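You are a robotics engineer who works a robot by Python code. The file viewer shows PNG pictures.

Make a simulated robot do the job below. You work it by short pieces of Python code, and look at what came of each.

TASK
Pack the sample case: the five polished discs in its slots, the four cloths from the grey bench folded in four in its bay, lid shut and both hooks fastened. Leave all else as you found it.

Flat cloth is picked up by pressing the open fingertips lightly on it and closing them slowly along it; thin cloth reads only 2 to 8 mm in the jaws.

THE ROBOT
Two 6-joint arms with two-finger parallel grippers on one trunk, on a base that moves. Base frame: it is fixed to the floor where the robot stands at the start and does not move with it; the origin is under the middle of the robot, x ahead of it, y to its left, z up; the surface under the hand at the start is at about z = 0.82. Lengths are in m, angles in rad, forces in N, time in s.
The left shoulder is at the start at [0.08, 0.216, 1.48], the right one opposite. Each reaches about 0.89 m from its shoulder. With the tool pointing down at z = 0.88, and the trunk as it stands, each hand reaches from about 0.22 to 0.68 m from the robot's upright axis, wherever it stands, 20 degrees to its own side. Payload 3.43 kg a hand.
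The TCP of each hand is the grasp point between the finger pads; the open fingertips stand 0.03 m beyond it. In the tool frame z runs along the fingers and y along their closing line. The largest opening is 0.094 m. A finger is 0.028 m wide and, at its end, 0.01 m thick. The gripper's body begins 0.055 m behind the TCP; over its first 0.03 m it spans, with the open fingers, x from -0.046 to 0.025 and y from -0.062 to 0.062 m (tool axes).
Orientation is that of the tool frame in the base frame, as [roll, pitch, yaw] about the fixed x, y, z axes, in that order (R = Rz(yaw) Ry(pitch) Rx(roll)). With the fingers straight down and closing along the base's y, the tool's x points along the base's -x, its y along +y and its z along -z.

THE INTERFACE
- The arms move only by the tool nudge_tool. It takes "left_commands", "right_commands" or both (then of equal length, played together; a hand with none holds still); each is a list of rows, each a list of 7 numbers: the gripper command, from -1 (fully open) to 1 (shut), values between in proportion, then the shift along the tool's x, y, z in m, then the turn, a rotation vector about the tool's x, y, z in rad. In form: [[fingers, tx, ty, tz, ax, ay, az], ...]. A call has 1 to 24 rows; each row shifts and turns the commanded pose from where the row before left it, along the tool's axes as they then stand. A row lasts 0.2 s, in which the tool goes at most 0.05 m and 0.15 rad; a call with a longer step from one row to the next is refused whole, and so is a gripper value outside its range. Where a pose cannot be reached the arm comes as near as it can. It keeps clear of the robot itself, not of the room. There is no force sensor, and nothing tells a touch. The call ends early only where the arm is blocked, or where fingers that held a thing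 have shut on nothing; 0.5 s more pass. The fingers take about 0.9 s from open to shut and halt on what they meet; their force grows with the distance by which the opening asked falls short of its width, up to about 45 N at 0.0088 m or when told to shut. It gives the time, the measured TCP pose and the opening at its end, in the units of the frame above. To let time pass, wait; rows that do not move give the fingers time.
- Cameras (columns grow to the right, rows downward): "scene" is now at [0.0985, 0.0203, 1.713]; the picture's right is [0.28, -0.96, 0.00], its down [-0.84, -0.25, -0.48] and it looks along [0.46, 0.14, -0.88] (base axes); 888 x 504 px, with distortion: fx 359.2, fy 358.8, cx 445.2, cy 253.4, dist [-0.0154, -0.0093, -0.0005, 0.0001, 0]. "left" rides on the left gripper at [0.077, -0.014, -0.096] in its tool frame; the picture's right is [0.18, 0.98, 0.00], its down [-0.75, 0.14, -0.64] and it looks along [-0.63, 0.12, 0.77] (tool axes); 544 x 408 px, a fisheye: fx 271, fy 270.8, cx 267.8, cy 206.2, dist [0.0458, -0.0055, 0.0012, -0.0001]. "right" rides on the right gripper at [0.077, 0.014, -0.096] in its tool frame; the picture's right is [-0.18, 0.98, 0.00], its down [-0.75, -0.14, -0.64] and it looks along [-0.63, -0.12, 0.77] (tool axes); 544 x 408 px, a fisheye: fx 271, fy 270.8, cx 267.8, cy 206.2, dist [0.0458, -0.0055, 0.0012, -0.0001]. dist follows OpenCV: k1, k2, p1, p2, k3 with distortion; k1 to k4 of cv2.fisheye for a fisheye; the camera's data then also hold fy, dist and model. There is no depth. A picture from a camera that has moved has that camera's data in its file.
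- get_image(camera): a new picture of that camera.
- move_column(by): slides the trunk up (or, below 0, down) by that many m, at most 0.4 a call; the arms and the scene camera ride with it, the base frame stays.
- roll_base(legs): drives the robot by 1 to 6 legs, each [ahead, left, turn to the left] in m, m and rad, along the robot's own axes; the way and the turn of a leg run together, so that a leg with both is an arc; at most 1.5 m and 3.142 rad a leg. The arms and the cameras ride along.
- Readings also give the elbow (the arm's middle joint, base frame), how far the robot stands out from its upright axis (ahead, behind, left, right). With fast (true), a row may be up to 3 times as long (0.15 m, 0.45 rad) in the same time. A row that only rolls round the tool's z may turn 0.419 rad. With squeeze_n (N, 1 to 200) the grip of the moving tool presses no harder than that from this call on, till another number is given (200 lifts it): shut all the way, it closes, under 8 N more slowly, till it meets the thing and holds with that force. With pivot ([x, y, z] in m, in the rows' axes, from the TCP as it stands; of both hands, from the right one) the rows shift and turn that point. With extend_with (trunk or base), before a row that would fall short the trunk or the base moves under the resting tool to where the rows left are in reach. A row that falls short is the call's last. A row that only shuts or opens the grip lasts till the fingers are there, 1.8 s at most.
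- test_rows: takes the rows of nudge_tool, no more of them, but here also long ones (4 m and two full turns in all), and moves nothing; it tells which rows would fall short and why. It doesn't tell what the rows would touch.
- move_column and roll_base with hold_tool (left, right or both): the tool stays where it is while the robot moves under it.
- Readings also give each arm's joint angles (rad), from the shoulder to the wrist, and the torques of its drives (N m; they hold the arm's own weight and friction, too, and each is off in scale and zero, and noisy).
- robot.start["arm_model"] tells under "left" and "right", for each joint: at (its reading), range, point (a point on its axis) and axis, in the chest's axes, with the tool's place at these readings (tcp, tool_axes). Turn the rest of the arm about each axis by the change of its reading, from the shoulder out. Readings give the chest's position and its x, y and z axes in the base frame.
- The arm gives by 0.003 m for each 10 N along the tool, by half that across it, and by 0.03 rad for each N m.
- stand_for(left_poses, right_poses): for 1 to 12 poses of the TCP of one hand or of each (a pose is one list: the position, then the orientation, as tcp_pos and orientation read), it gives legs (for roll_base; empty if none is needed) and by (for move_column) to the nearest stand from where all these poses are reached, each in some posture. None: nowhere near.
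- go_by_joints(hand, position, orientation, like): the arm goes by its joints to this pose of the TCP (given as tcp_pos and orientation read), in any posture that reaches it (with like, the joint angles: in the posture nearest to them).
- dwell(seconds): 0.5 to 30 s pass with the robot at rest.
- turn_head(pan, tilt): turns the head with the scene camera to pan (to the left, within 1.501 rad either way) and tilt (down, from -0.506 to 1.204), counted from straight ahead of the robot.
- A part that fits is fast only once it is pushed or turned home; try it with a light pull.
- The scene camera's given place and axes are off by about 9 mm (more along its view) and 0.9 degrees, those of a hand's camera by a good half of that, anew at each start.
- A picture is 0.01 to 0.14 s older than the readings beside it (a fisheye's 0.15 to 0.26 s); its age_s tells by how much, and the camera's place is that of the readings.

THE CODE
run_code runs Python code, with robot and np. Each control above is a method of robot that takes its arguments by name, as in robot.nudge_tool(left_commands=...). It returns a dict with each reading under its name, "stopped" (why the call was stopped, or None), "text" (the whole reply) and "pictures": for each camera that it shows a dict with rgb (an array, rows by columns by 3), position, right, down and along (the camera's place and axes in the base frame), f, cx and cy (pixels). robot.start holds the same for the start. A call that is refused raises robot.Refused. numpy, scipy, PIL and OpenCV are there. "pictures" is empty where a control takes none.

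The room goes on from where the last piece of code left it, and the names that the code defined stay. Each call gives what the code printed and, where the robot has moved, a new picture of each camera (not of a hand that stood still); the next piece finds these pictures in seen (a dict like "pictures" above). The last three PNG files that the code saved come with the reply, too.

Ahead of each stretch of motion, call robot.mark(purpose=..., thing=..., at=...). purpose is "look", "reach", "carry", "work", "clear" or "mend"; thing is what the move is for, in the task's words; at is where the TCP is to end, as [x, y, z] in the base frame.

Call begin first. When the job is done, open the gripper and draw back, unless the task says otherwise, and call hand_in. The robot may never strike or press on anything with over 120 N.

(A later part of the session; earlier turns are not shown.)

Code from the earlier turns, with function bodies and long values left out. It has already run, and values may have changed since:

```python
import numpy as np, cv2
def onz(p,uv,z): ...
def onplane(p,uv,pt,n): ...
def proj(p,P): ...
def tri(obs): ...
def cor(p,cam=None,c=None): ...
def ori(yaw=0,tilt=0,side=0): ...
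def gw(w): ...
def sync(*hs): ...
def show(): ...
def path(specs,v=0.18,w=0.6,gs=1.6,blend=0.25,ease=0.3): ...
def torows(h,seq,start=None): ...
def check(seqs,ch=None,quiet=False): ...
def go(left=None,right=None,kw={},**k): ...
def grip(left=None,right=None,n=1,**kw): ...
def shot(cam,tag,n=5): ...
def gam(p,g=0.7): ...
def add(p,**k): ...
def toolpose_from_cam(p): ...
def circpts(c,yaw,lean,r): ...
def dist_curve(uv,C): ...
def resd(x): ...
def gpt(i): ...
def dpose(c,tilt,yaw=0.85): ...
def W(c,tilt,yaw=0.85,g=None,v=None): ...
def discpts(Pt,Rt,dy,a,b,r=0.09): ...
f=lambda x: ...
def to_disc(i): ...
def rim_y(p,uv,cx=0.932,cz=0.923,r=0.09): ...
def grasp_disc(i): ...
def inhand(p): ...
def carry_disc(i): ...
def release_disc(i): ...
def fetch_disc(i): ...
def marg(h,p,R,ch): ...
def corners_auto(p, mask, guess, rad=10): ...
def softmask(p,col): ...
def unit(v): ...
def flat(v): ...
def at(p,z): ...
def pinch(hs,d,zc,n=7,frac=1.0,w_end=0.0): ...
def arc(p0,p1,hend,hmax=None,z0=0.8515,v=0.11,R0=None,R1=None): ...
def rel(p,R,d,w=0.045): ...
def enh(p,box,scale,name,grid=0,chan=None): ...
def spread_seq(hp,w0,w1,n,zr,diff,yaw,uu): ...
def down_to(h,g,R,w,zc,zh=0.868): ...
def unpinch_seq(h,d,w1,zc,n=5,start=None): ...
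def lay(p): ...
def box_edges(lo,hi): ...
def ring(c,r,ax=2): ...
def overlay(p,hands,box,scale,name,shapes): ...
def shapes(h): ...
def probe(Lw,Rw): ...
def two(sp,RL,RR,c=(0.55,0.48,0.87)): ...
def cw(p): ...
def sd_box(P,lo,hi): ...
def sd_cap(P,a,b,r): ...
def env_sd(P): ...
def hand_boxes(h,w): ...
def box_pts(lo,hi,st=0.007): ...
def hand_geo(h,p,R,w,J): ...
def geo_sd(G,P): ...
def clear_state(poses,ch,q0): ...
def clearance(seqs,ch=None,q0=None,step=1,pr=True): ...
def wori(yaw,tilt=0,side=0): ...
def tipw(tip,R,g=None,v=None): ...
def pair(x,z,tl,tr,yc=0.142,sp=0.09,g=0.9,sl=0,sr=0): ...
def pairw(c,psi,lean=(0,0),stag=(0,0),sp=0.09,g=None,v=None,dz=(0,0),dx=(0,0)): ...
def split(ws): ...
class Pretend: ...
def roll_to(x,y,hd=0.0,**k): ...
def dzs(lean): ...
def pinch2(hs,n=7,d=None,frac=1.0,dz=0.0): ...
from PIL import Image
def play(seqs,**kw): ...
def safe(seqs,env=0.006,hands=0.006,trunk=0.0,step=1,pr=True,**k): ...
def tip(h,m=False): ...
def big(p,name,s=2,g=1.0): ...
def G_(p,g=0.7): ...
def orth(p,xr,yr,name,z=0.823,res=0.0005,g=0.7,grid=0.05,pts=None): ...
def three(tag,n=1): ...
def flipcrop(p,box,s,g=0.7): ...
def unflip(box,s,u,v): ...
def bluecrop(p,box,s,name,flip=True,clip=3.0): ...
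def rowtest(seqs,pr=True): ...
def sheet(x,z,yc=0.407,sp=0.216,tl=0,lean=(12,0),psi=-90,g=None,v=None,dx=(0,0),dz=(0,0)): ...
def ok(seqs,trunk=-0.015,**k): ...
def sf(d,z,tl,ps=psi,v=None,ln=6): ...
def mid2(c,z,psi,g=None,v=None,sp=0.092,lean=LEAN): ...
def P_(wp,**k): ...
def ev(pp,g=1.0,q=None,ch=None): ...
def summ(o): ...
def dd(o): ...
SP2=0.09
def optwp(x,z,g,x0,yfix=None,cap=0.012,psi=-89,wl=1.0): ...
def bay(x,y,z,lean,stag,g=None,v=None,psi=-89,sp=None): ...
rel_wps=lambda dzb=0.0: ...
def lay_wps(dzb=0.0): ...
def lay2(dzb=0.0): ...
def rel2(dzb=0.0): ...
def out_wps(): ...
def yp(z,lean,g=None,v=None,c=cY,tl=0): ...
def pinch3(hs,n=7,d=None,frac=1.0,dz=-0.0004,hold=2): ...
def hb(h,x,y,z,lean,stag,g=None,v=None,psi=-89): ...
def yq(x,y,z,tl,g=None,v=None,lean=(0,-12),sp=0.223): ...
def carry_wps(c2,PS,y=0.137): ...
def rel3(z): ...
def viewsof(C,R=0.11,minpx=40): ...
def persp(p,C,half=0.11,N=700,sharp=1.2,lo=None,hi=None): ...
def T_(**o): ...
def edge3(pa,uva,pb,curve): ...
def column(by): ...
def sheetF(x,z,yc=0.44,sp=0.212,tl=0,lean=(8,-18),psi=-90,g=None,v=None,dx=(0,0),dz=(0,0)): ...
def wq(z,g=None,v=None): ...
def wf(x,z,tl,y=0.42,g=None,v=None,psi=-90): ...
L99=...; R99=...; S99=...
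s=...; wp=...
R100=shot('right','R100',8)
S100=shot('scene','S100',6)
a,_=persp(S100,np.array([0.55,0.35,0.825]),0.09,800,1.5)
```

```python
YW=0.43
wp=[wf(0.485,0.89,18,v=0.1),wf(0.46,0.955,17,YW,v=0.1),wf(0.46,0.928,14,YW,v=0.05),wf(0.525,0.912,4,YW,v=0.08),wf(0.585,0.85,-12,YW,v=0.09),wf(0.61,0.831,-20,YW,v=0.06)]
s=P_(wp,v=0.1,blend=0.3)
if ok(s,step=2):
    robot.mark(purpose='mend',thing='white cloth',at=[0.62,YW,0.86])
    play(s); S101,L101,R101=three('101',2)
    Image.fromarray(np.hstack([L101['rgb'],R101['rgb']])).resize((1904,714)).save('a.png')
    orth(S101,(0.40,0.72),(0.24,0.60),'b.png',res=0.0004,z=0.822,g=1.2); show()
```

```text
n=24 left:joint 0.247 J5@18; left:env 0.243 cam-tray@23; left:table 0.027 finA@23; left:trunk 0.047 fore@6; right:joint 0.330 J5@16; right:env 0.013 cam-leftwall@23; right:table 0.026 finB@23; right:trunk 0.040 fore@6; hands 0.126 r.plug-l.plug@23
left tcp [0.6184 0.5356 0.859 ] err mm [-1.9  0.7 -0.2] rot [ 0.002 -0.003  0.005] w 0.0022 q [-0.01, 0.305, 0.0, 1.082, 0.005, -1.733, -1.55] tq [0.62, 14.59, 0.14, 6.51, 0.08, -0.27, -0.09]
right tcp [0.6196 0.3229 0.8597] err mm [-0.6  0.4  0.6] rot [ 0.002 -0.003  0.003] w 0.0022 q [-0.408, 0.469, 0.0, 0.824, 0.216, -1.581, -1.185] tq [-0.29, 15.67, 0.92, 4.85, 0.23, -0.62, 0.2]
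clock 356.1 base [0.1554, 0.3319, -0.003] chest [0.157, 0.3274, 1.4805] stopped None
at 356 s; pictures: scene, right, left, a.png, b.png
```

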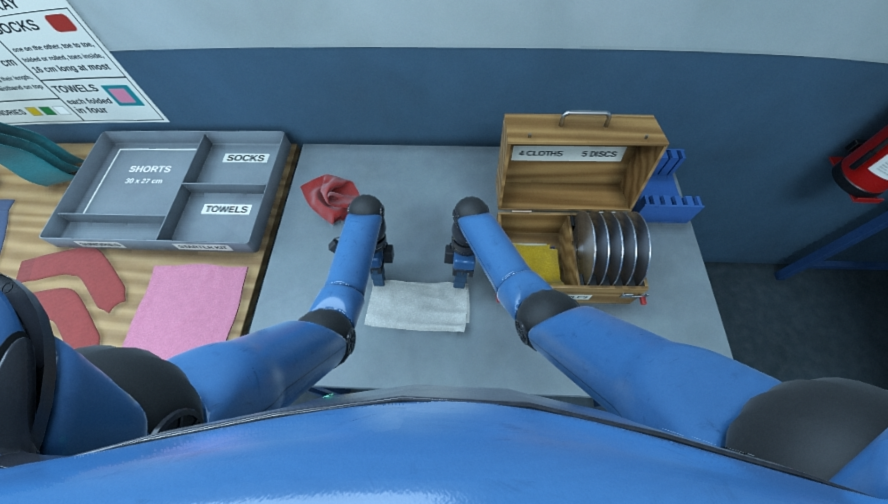

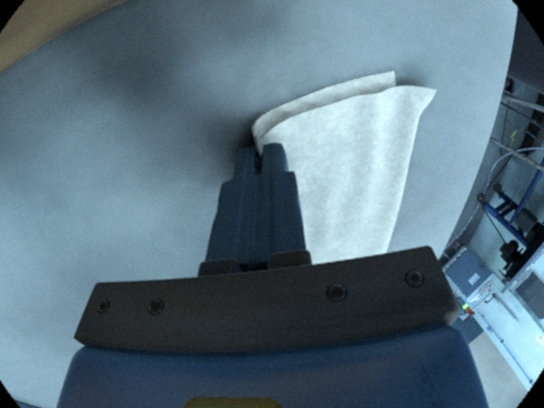

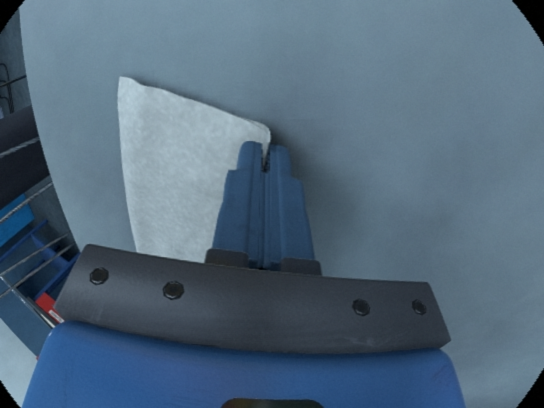

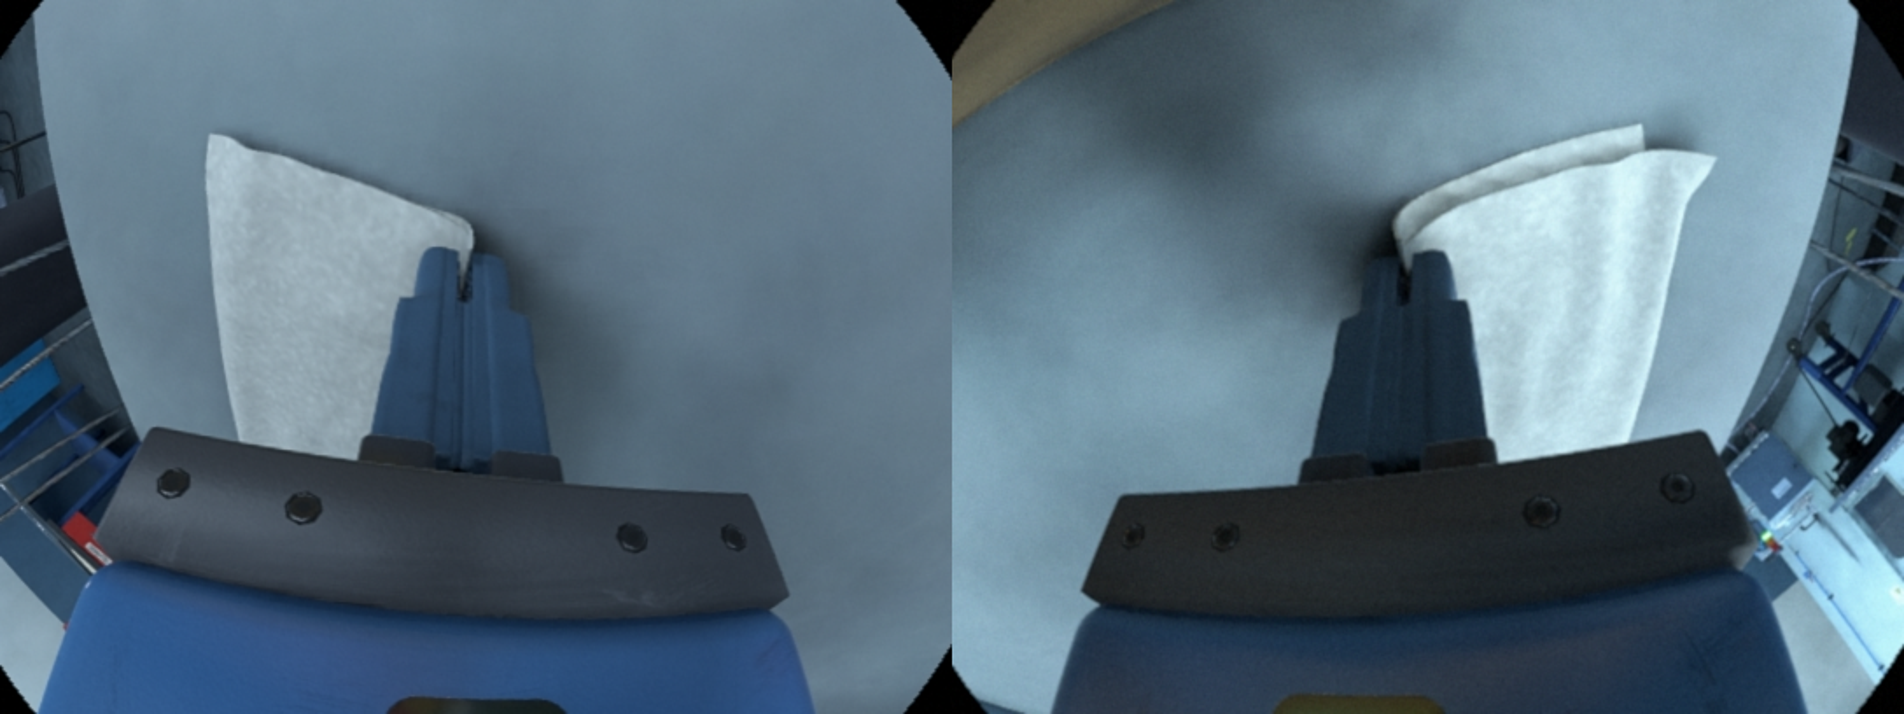

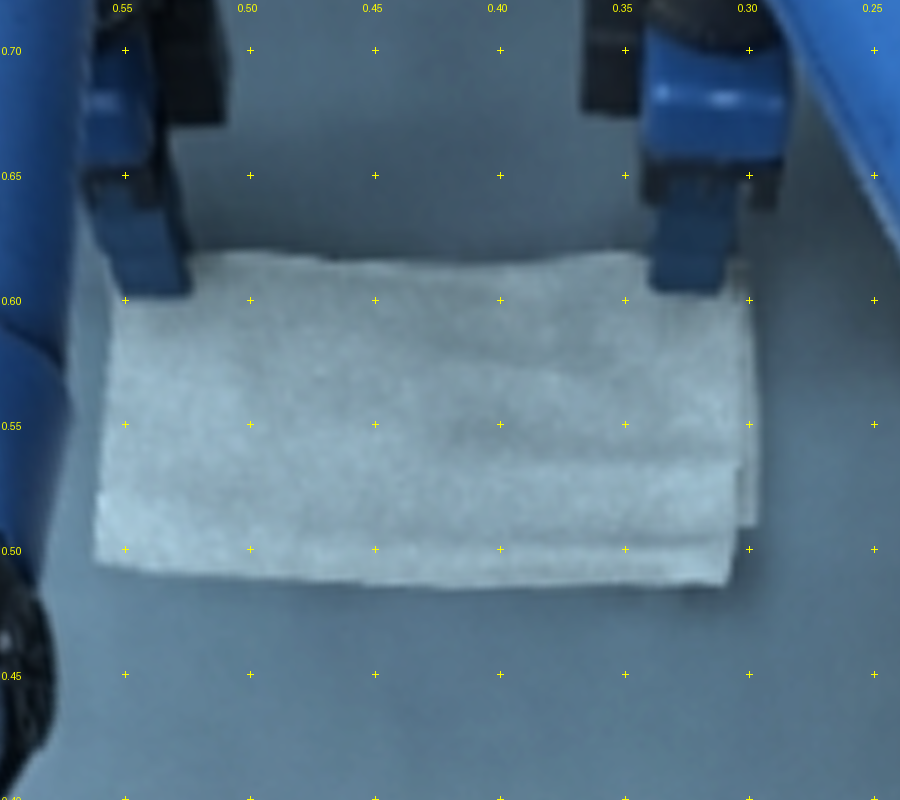

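```python
wp=[wf(0.614,0.831,-20,YW,g=gw(0.016),v=0.012),wf(0.638,0.834,-18,YW,v=0.05),wf(0.642,0.868,-12,YW,v=0.1)]
s=P_(wp,v=0.1,w=0.6,blend=0.2)
if ok(s):
    robot.mark(purpose='clear',thing='white cloth',at=[0.648,YW,0.897])
    play(s); S102,L102,R102=three('102',3)
    orth(S102,(0.40,0.72),(0.24,0.60),'a.png',res=0.0004,z=0.822,g=1.2); show()
    orth(R102,(0.40,0.72),(0.24,0.60),'b.png',res=0.0004,z=0.822,g=1.4)
    orth(L102,(0.40,0.72),(0.24,0.60),'c.png',res=0.0004,z=0.822,g=1.2)
```

```text
n=7 left:joint 0.253 J5@6; left:env 0.243 cam-tray@1; left:table 0.026 finA@1; right:joint 0.376 J5@6; right:env 0.013 cam-leftwall@0; right:table 0.024 finB@1; hands 0.126 r.plug-l.plug@6
left tcp [0.6457 0.5355 0.8981] err mm [-2.5  0.6  0.8] rot [0.002 0.002 0.005] w 0.0163 q [-0.012, 0.276, 0.0, 1.276, 0.003, -1.763, -1.55] tq [0.2, 14.61, 0.11, 6.95, -0.01, -0.13, -0.04]
right tcp [0.6473 0.3231 0.8979] err mm [-0.9  0.6  0.7] rot [ 0.004 -0.003  0.004] w 0.0158 q [-0.408, 0.415, 0.0, 1.061, 0.164, -1.634, -1.164] tq [-0.06, 16.32, 1.12, 5.39, 0.21, -0.38, 0.16]
clock 358.5 base [0.1554, 0.3319, -0.003] chest [0.1567, 0.3275, 1.4805] stopped None
at 358 s; pictures: scene, right, left, a.png, b.png, c.png
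```

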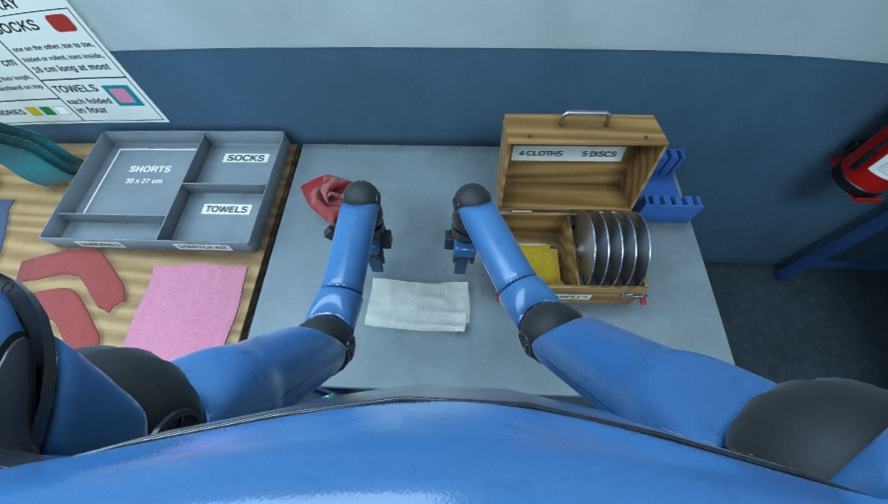

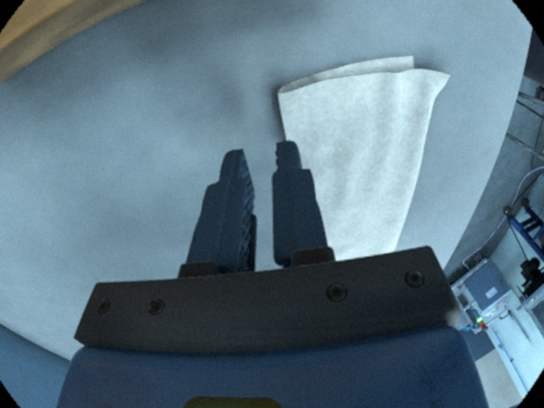

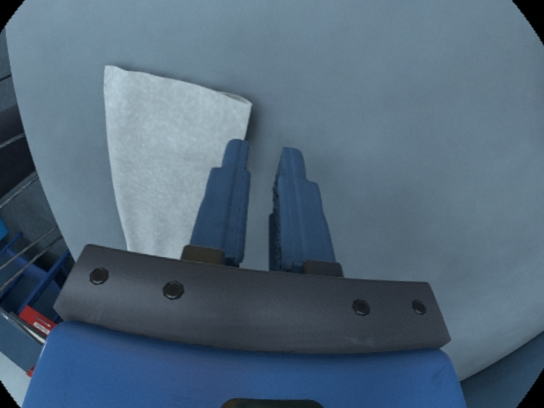

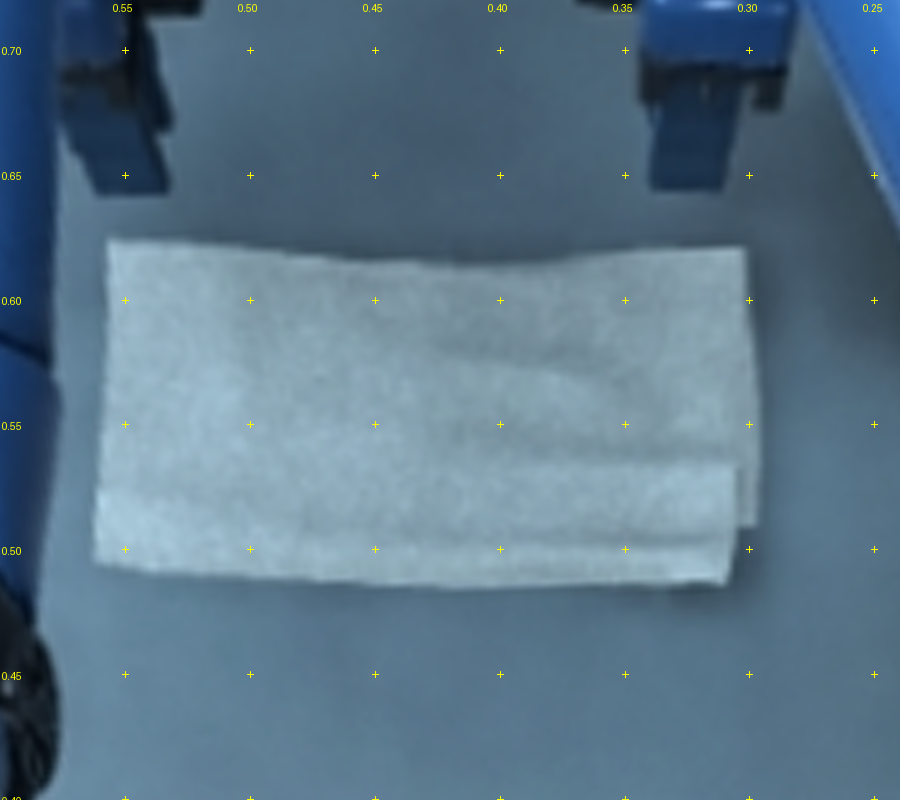

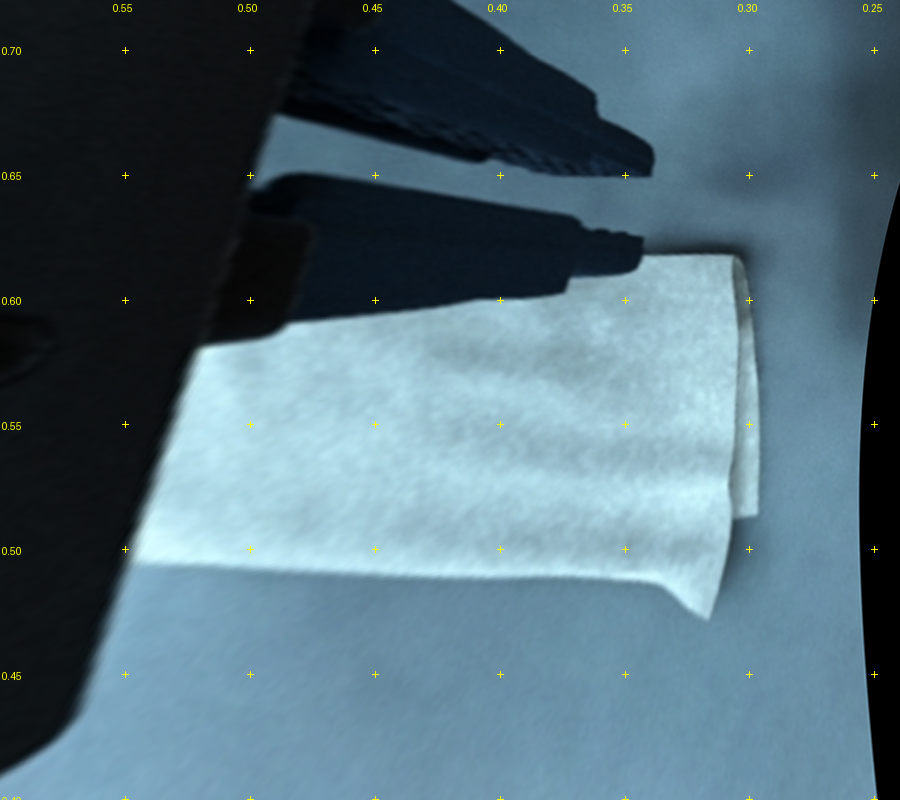

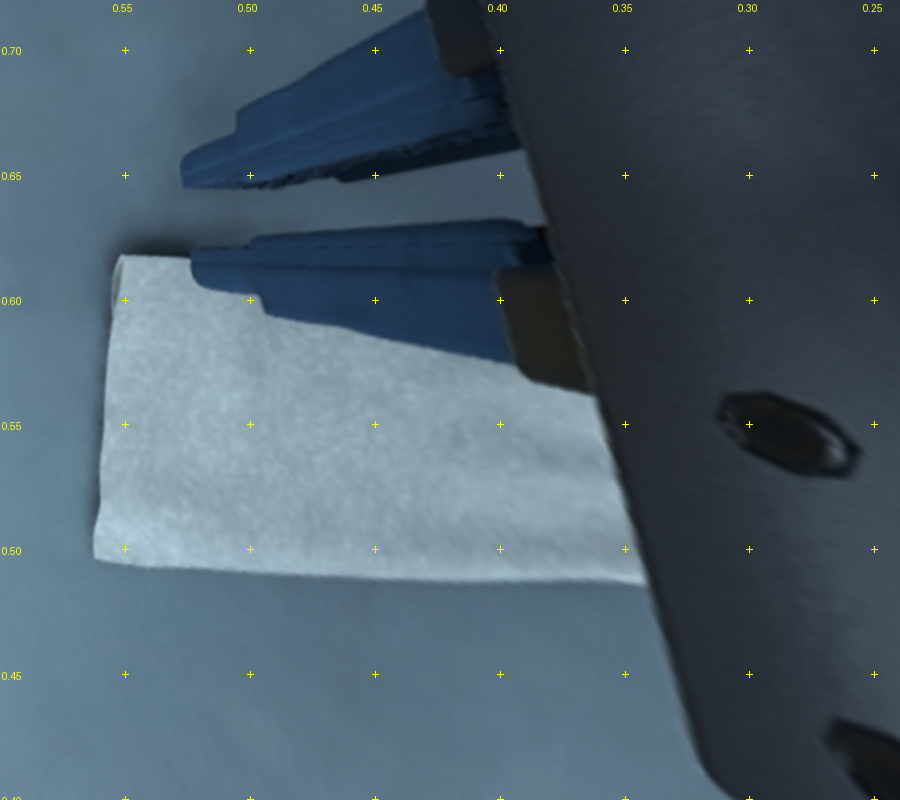

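```python
c2=(0.560,0.430); PS=0.5; L2=(32,0)
wp=[[tipw((0.555,0.505,0.872),ori(-55,6),gw(0.04)),tipw((0.64,0.335,0.872),wori(55,-6),gw(0.04))],[tipw((0.505,0.45,0.866),ori(-15,24),gw(0.07)),tipw((0.628,0.39,0.864),ori(16,-2),gw(0.07))],
    mid2(c2,0.85,PS,gw(0.08),sp=SP2,lean=L2),mid2(c2,0.83,PS,sp=SP2,v=0.06,lean=L2),mid2(c2,0.8203,PS,sp=SP2,v=0.025,lean=L2)]
s=P_(wp,v=0.15,w=0.7)
if ok(s):
    robot.mark(purpose='reach',thing='white cloth midline',at=[0.56,0.43,0.85])
    play(s); show()
    S103,L103,R103=three('103',1)
```

```text
n=18 left:joint 0.254 J5@0; left:env 0.137 finB-hookL@14; left:table 0.020 finA@17; right:joint 0.378 J5@0; right:env 0.056 cam-leftwall@0; right:table 0.024 finA@17; hands 0.006 r.cam-l.plug@16
left tcp [0.4972 0.4293 0.8552] err mm [-1.9 -0.2  2.6] rot [ 0.005 -0.008 -0.   ] w 0.0793 q [-0.651, -0.417, 0.0, 1.766, -0.428, -0.932, 0.848] tq [0.32, 0.47, 0.14, 5.71, -0.08, 0.25, -0.03]
right tcp [0.6044 0.4312 0.8521] err mm [-0.6  0.8  1.8] rot [ 0.002  0.    -0.   ] w 0.0798 q [-0.719, 0.442, 0.0, 0.887, 0.002, -1.328, 0.705] tq [0.17, 14.48, 0.9, 4.89, 0.02, -0.17, 0.15]
clock 362.8 base [0.1554, 0.3319, -0.003] chest [0.1564, 0.3274, 1.4805] stopped None
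at 363 s; pictures: scene, right, left
```

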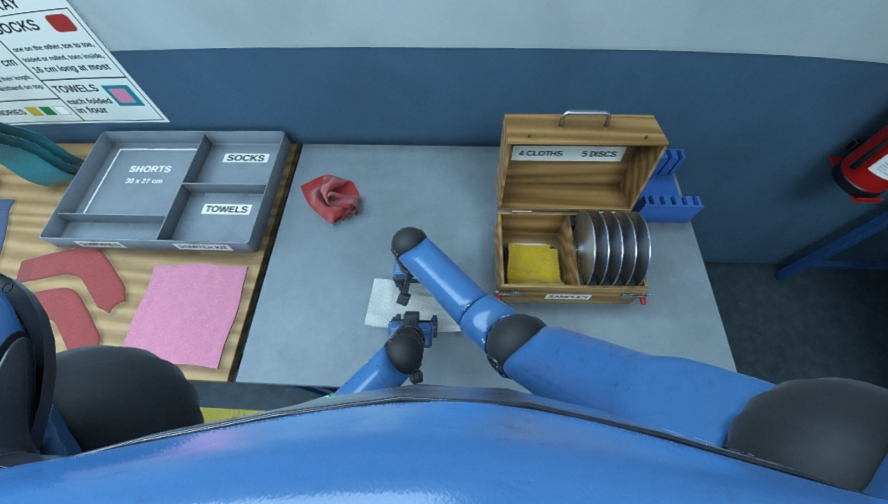

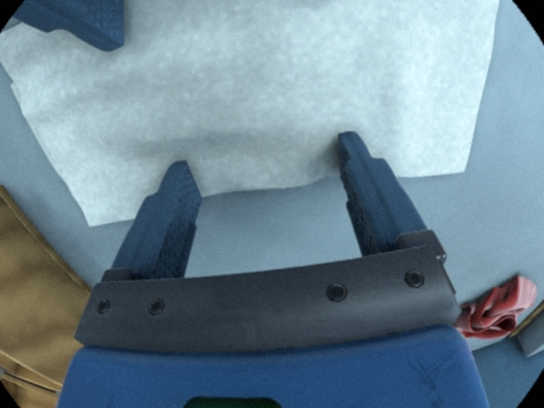

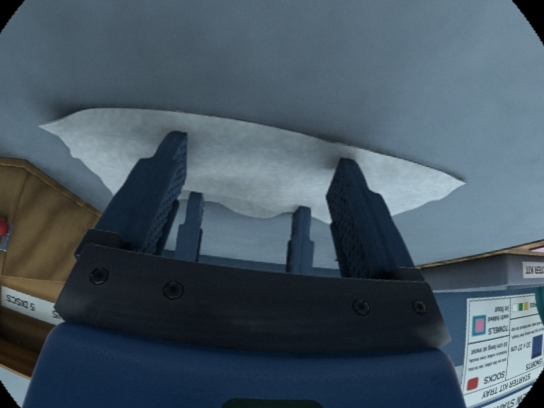

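```python
robot.mark(purpose='work',thing='white cloth',at=[0.56,0.43,0.85])
pinch3(['left','right'],8,hold=1,dz=-0.0002); show()
L104=shot('left','L104',2); big(L104,'a.png',2,0.9)
```

```text
left tcp [0.497  0.429  0.8551] err mm [-2.1 -0.5  2.6] rot [ 0.005 -0.006  0.007] w 0.0058 q [-0.656, -0.415, 0.0, 1.765, -0.433, -0.939, 0.86] tq [0.08, 0.37, 0.14, 5.44, 0.05, 0.24, -0.04]
right tcp [0.6043 0.4317 0.8526] err mm [-0.7  1.3  2.4] rot [ 0.    -0.003  0.002] w 0.0039 q [-0.721, 0.442, 0.0, 0.892, 0.0, -1.33, 0.705] tq [-0.32, 14.75, 0.81, 4.58, -0.02, -0.18, 0.1]
clock 372.0 base [0.1554, 0.3319, -0.003] chest [0.1564, 0.3275, 1.4805] stopped None
at 372 s; pictures: scene, right, left, a.png
```

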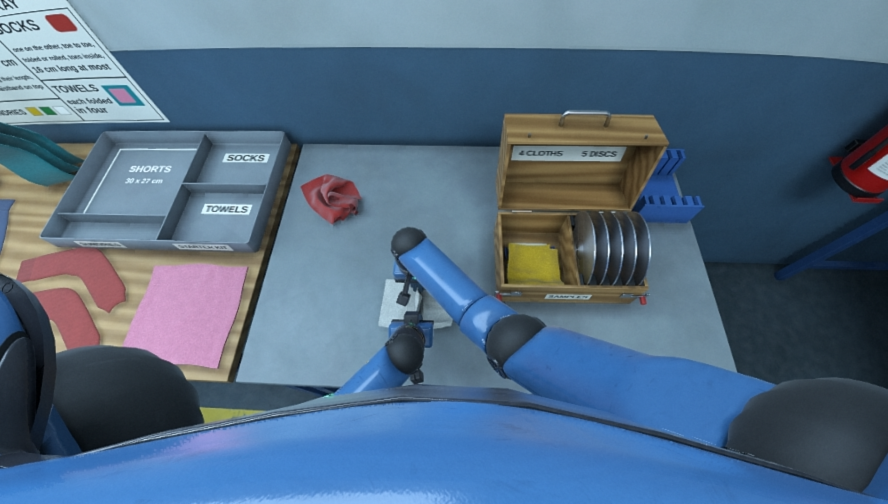

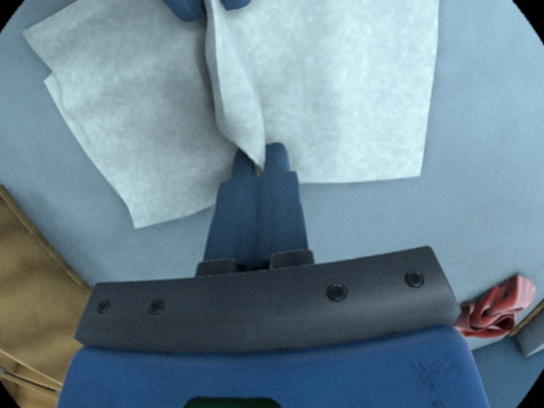

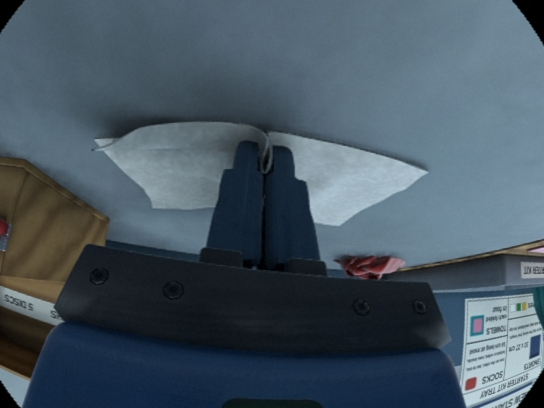

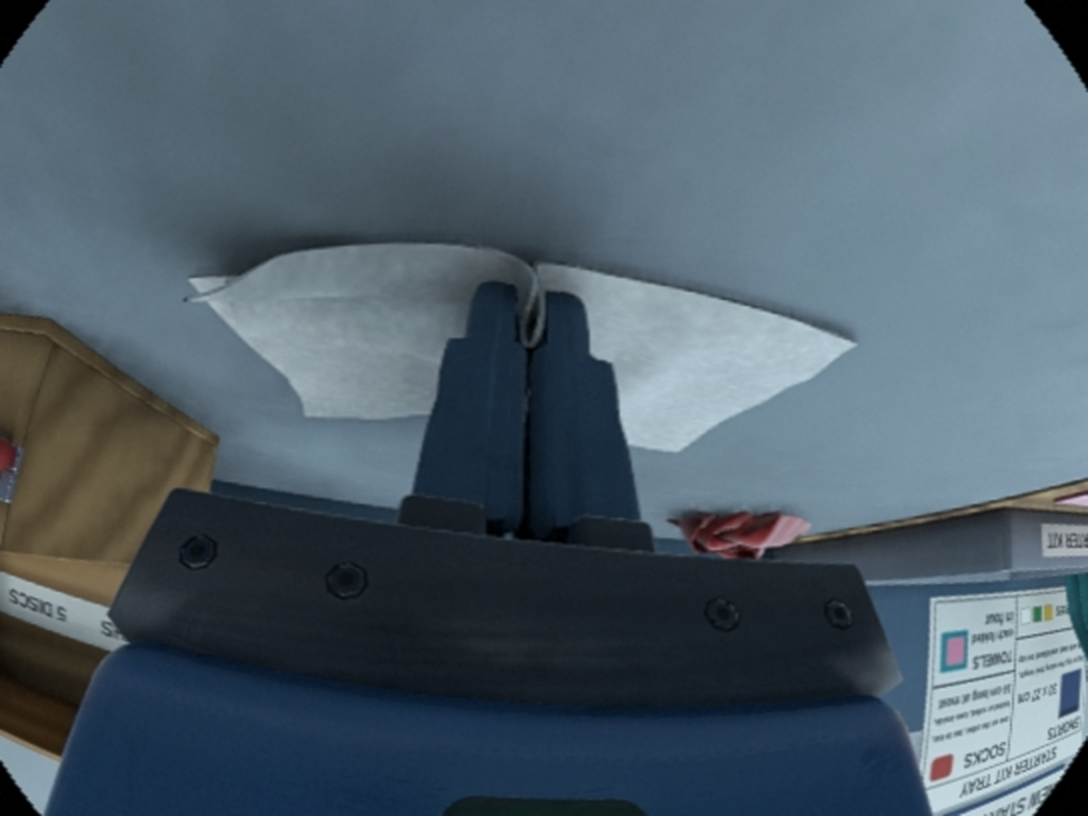

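```python
wp=carry_wps(c2,PS,y=0.126); wp[0]=mid2(c2,0.86,PS,sp=SP2,v=0.06,lean=(32,-1))
s=P_(wp,v=0.13,w=0.55,blend=0.4)
if ok(s,step=2,hands=0.005):
    robot.mark(purpose='carry',thing='white cloth',at=[0.735,0.13,1.01])
    play(s); show()
    S105,L105,R105=three('105',1)
    big(L105,'a.png',2,0.85); big(R105,'b.png',2,0.95); bluecrop(S105,(480,170,620,300),7,'c.png',False,0.5)
```

```text
n=34 left:joint 0.409 J3@14; left:env 0.044 body-lid@33; left:table 0.023 finA@0; left:trunk 0.051 fore@12; right:joint 0.211 J5@14; right:env 0.027 finB-discs@33; right:table 0.027 finA@0; hands 0.006 r.cam-l.plug@0
left tcp [0.7322 0.1861 1.0107] err mm [-1.2  0.3  2. ] rot [-0.004 -0.003  0.006] w 0.0037 q [-0.541, 0.386, 0.0, 1.344, 0.262, -1.117, -1.155] tq [-0.36, 16.82, 0.08, 7.94, 0.11, 0.76, -0.07]
right tcp [0.7361 0.0795 1.0135] err mm [-0.4 -0.3 -0. ] rot [ 0.002 -0.005  0.003] w 0.0034 q [0.087, 0.25, 0.0, 1.656, 0.07, -1.593, 1.466] tq [-0.66, 13.86, 0.54, 6.24, 0.0, 0.18, 0.22]
clock 380.5 base [0.1554, 0.3319, -0.003] chest [0.1576, 0.327, 1.4805] stopped None
at 382 s; pictures: scene, right, left, a.png, b.png, c.png
```

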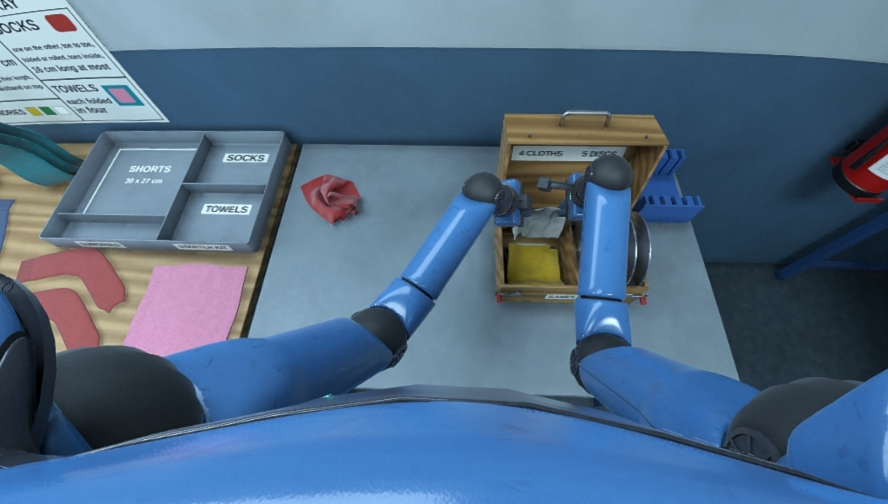

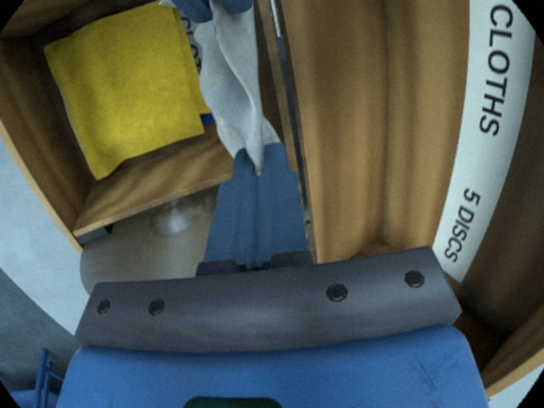

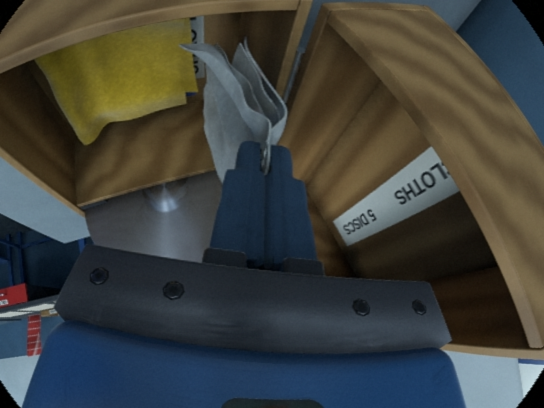

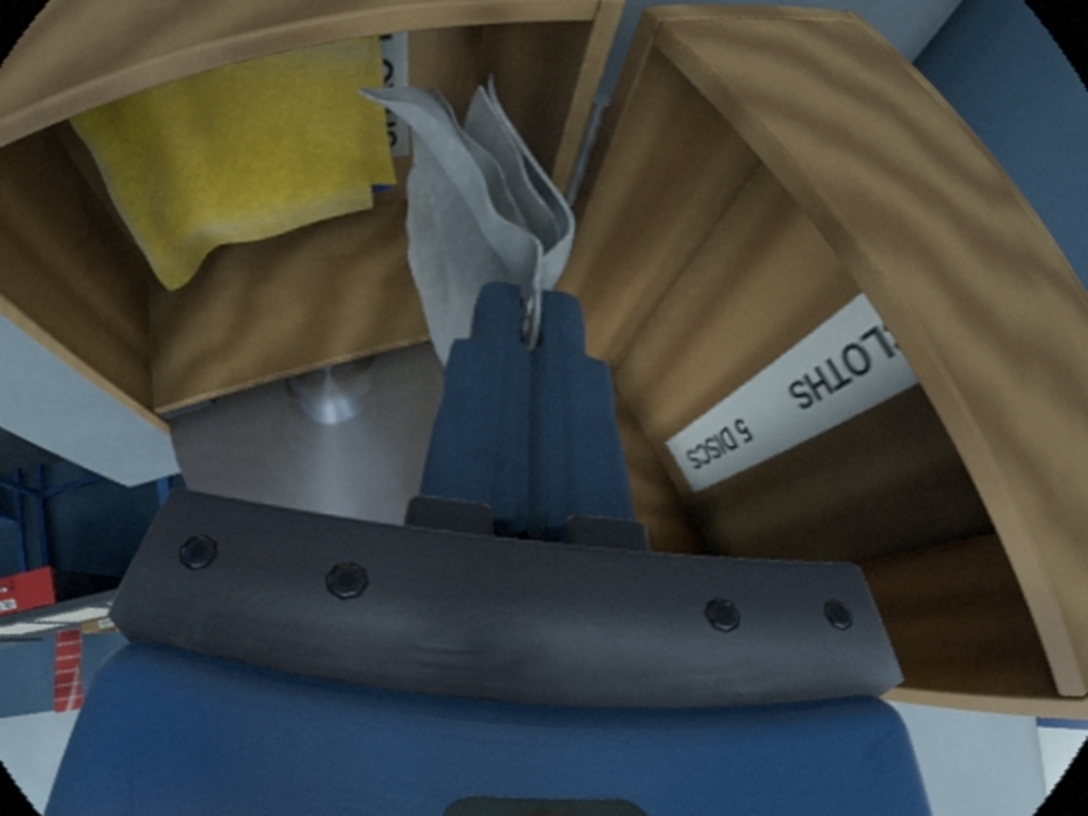

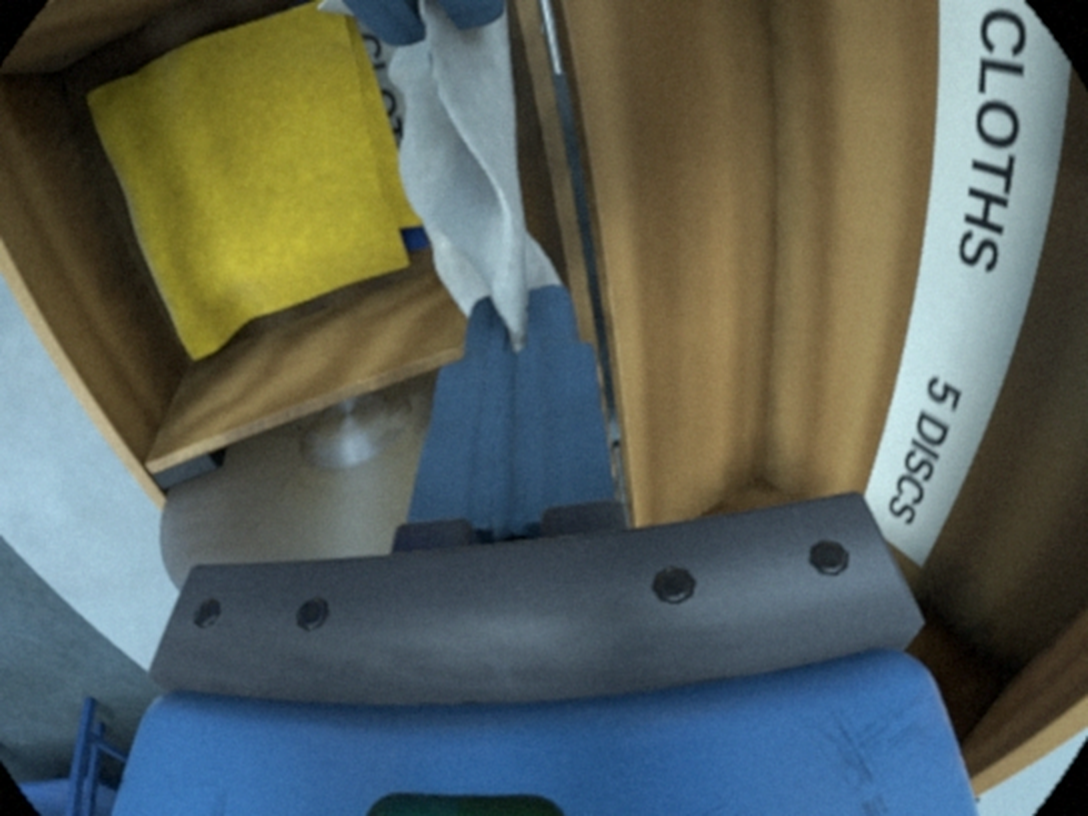

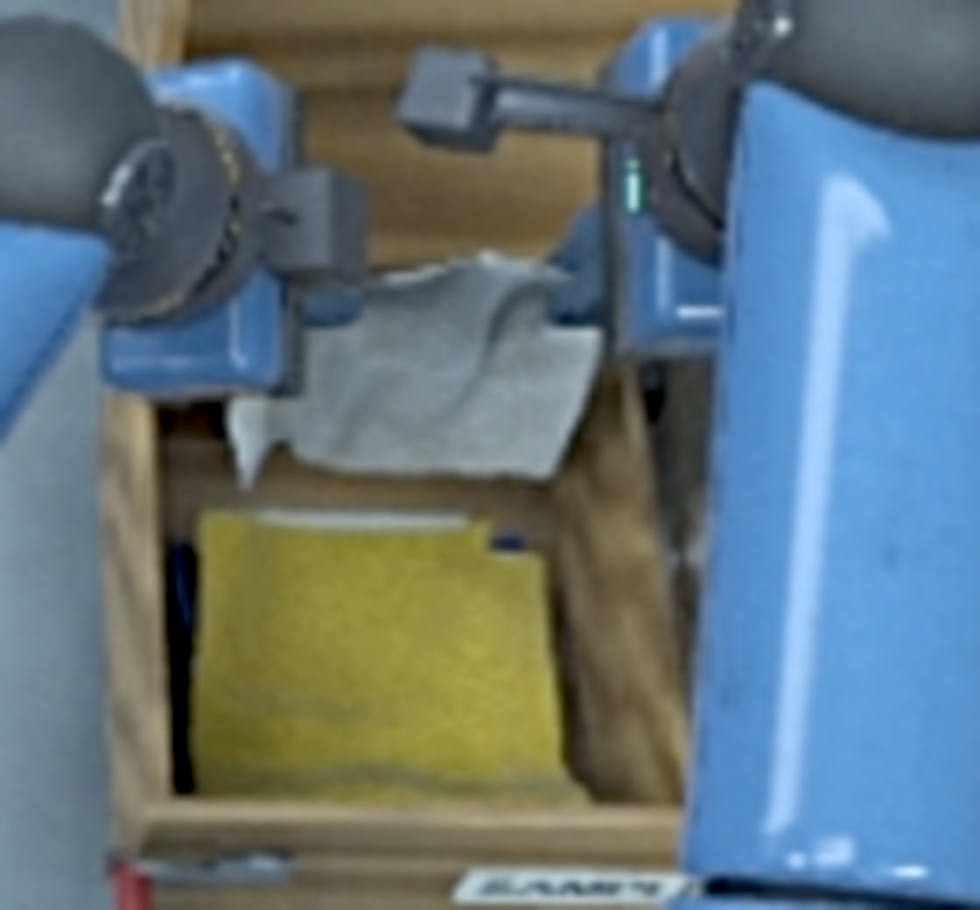

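```python
wp=[bay(0.757,0.131,0.95,(25,-1),(27,6),v=0.07),bay(0.754,0.131,0.926,(20,2),(27,-5),v=0.045),bay(0.692,0.131,0.919,(22,3),(16,-16),v=0.06),bay(0.643,0.133,0.868,(10,4),(5,-28),v=0.06)]
s=P_(wp,v=0.1,w=0.5,blend=0.2)
if ok(s,env=0.004):
    robot.mark(purpose='carry',thing='white cloth',at=[0.643,0.133,0.898])
    play(s); show()
    S106,L106,R106=three('106',2)
    orth(R106,(0.58,0.79),(0.03,0.24),'a.png',res=0.00025,z=0.842,grid=0.02,g=0.9)
    orth(S106,(0.58,0.79),(0.03,0.24),'b.png',res=0.00025,z=0.842,grid=0.02,g=0.7)
```

```text
n=17 left:joint 0.726 J5@16; left:env 0.008 tipA-back@5; right:joint 0.151 J5@10; right:env 0.006 plug-discs@10; hands 0.006 r.cam-l.body@4
left tcp [0.6387 0.1828 0.899 ] err mm [-0.8 -0.4  1.6] rot [-0.     0.001  0.005] w 0.0037 q [-0.7, 0.443, 0.0, 1.026, 0.077, -1.29, -0.866] tq [0.43, 16.42, 0.04, 7.15, 0.03, 0.01, -0.04]
right tcp [0.6573 0.0905 0.8946] err mm [-0.5  0.2  0.2] rot [ 0.008 -0.001 -0.005] w 0.0034 q [0.007, 0.538, 0.0, 0.789, -0.079, -1.812, 1.525] tq [0.07, 16.77, 0.79, 4.98, -0.21, -1.03, 0.06]
clock 385.5 base [0.1554, 0.3319, -0.003] chest [0.1575, 0.3272, 1.4805] stopped None
at 386 s; pictures: scene, right, left, a.png, b.png
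```

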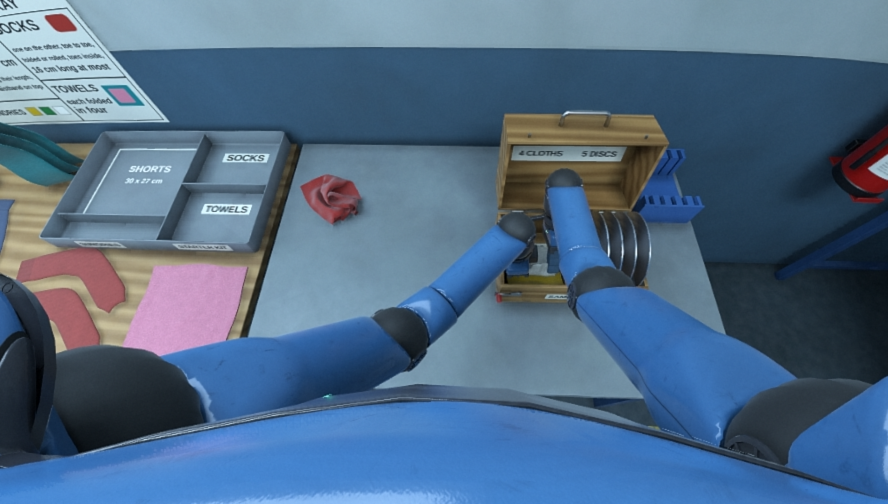

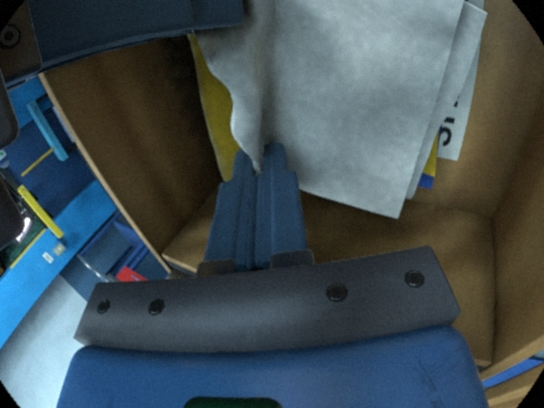

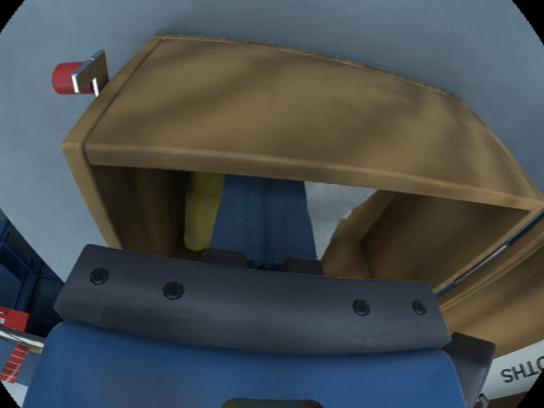

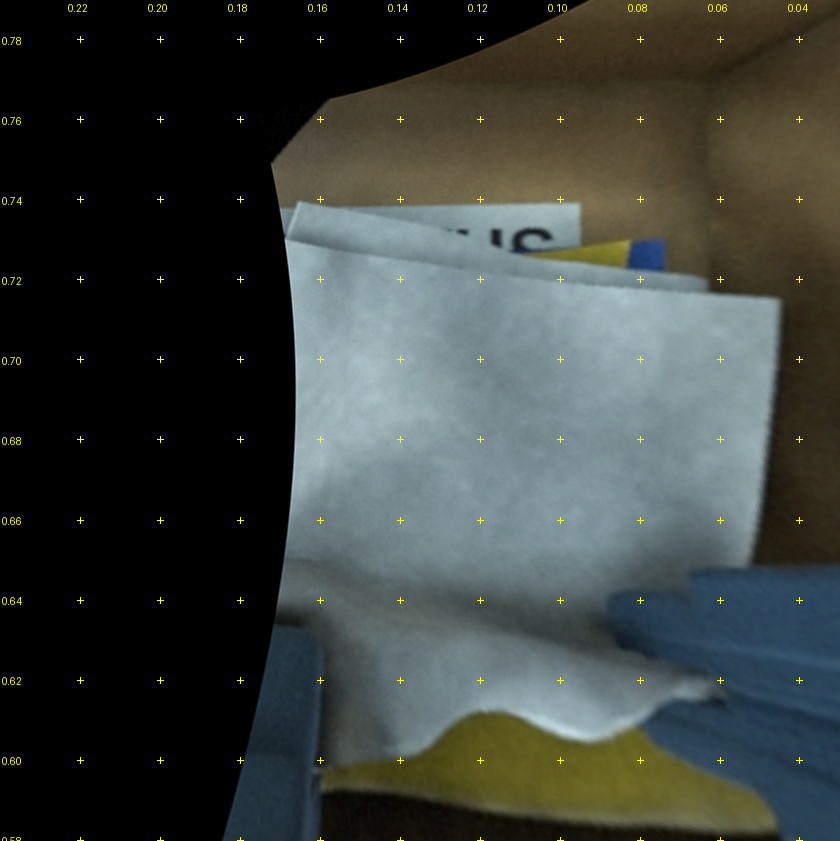

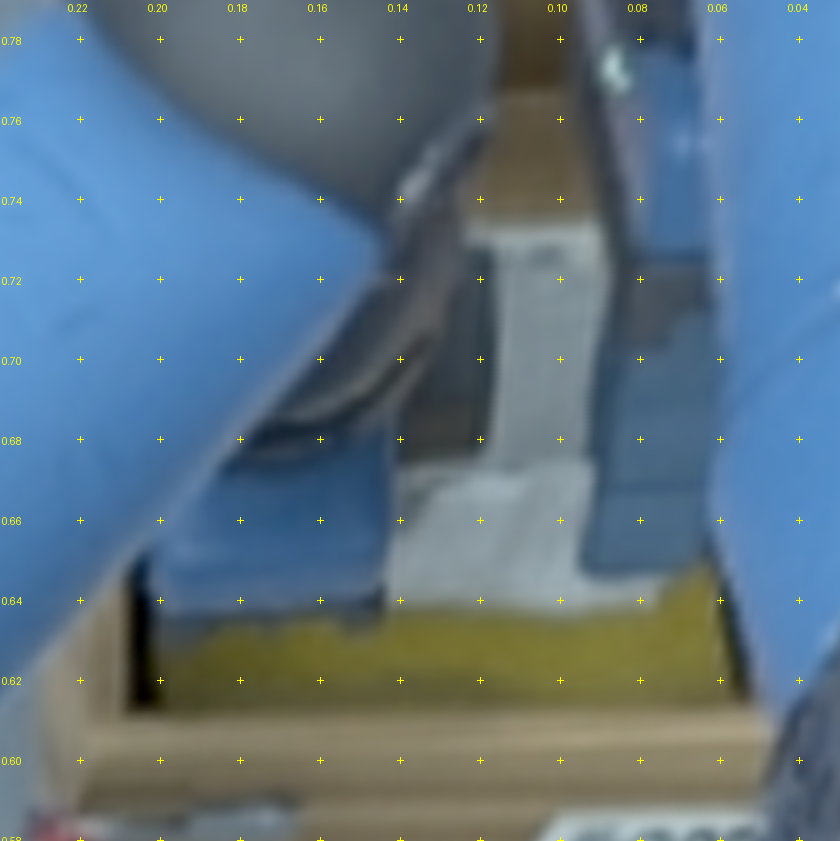

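```python
s=P_(rel3(0.867)+out_wps(),v=0.1,w=0.5,blend=0.2)
if ok(s,env=0.005):
    robot.mark(purpose='clear',thing='white cloth',at=[0.665,0.11,0.98])
    play(s); show()
    S107,L107,R107=three('107',4)
    orth(R107,(0.58,0.79),(0.03,0.24),'a.png',res=0.00025,z=0.848,grid=0.02,g=1.1)
    orth(S107,(0.58,0.79),(0.03,0.24),'b.png',res=0.00025,z=0.848,grid=0.02,g=0.9)
    bluecrop(R107,(150,0,370,190),5,'c.png',False,1.0)
```

```text
n=14 left:joint 0.364 J5@13; left:env 0.008 tipB-leftwall@8; left:trunk 0.059 fore@7; right:joint 0.099 J5@9; right:env 0.011 plug-discs@0; hands 0.010 r.cam-l.body@3
left tcp [0.5934 0.3272 1.0001] err mm [-1.4 -0.5  1.6] rot [-0.004 -0.004  0.   ] w 0.0163 q [-0.466, 0.028, 0.0, 1.899, 0.152, -1.644, -1.072] tq [-0.21, 10.55, 0.18, 7.37, 0.09, 0.33, -0.03]
right tcp [0.6645 0.1099 0.9795] err mm [-0.5 -0.1 -0.5] rot [ 0.004  0.002 -0.003] w 0.0163 q [0.0, 0.213, 0.0, 1.634, 0.003, -1.848, 1.553] tq [-0.02, 13.3, 0.69, 5.65, 0.01, -0.29, 0.15]
clock 388.9 base [0.1554, 0.3319, -0.003] chest [0.1578, 0.327, 1.4805] stopped None
at 389 s; pictures: scene, right, left, a.png, b.png, c.png
```

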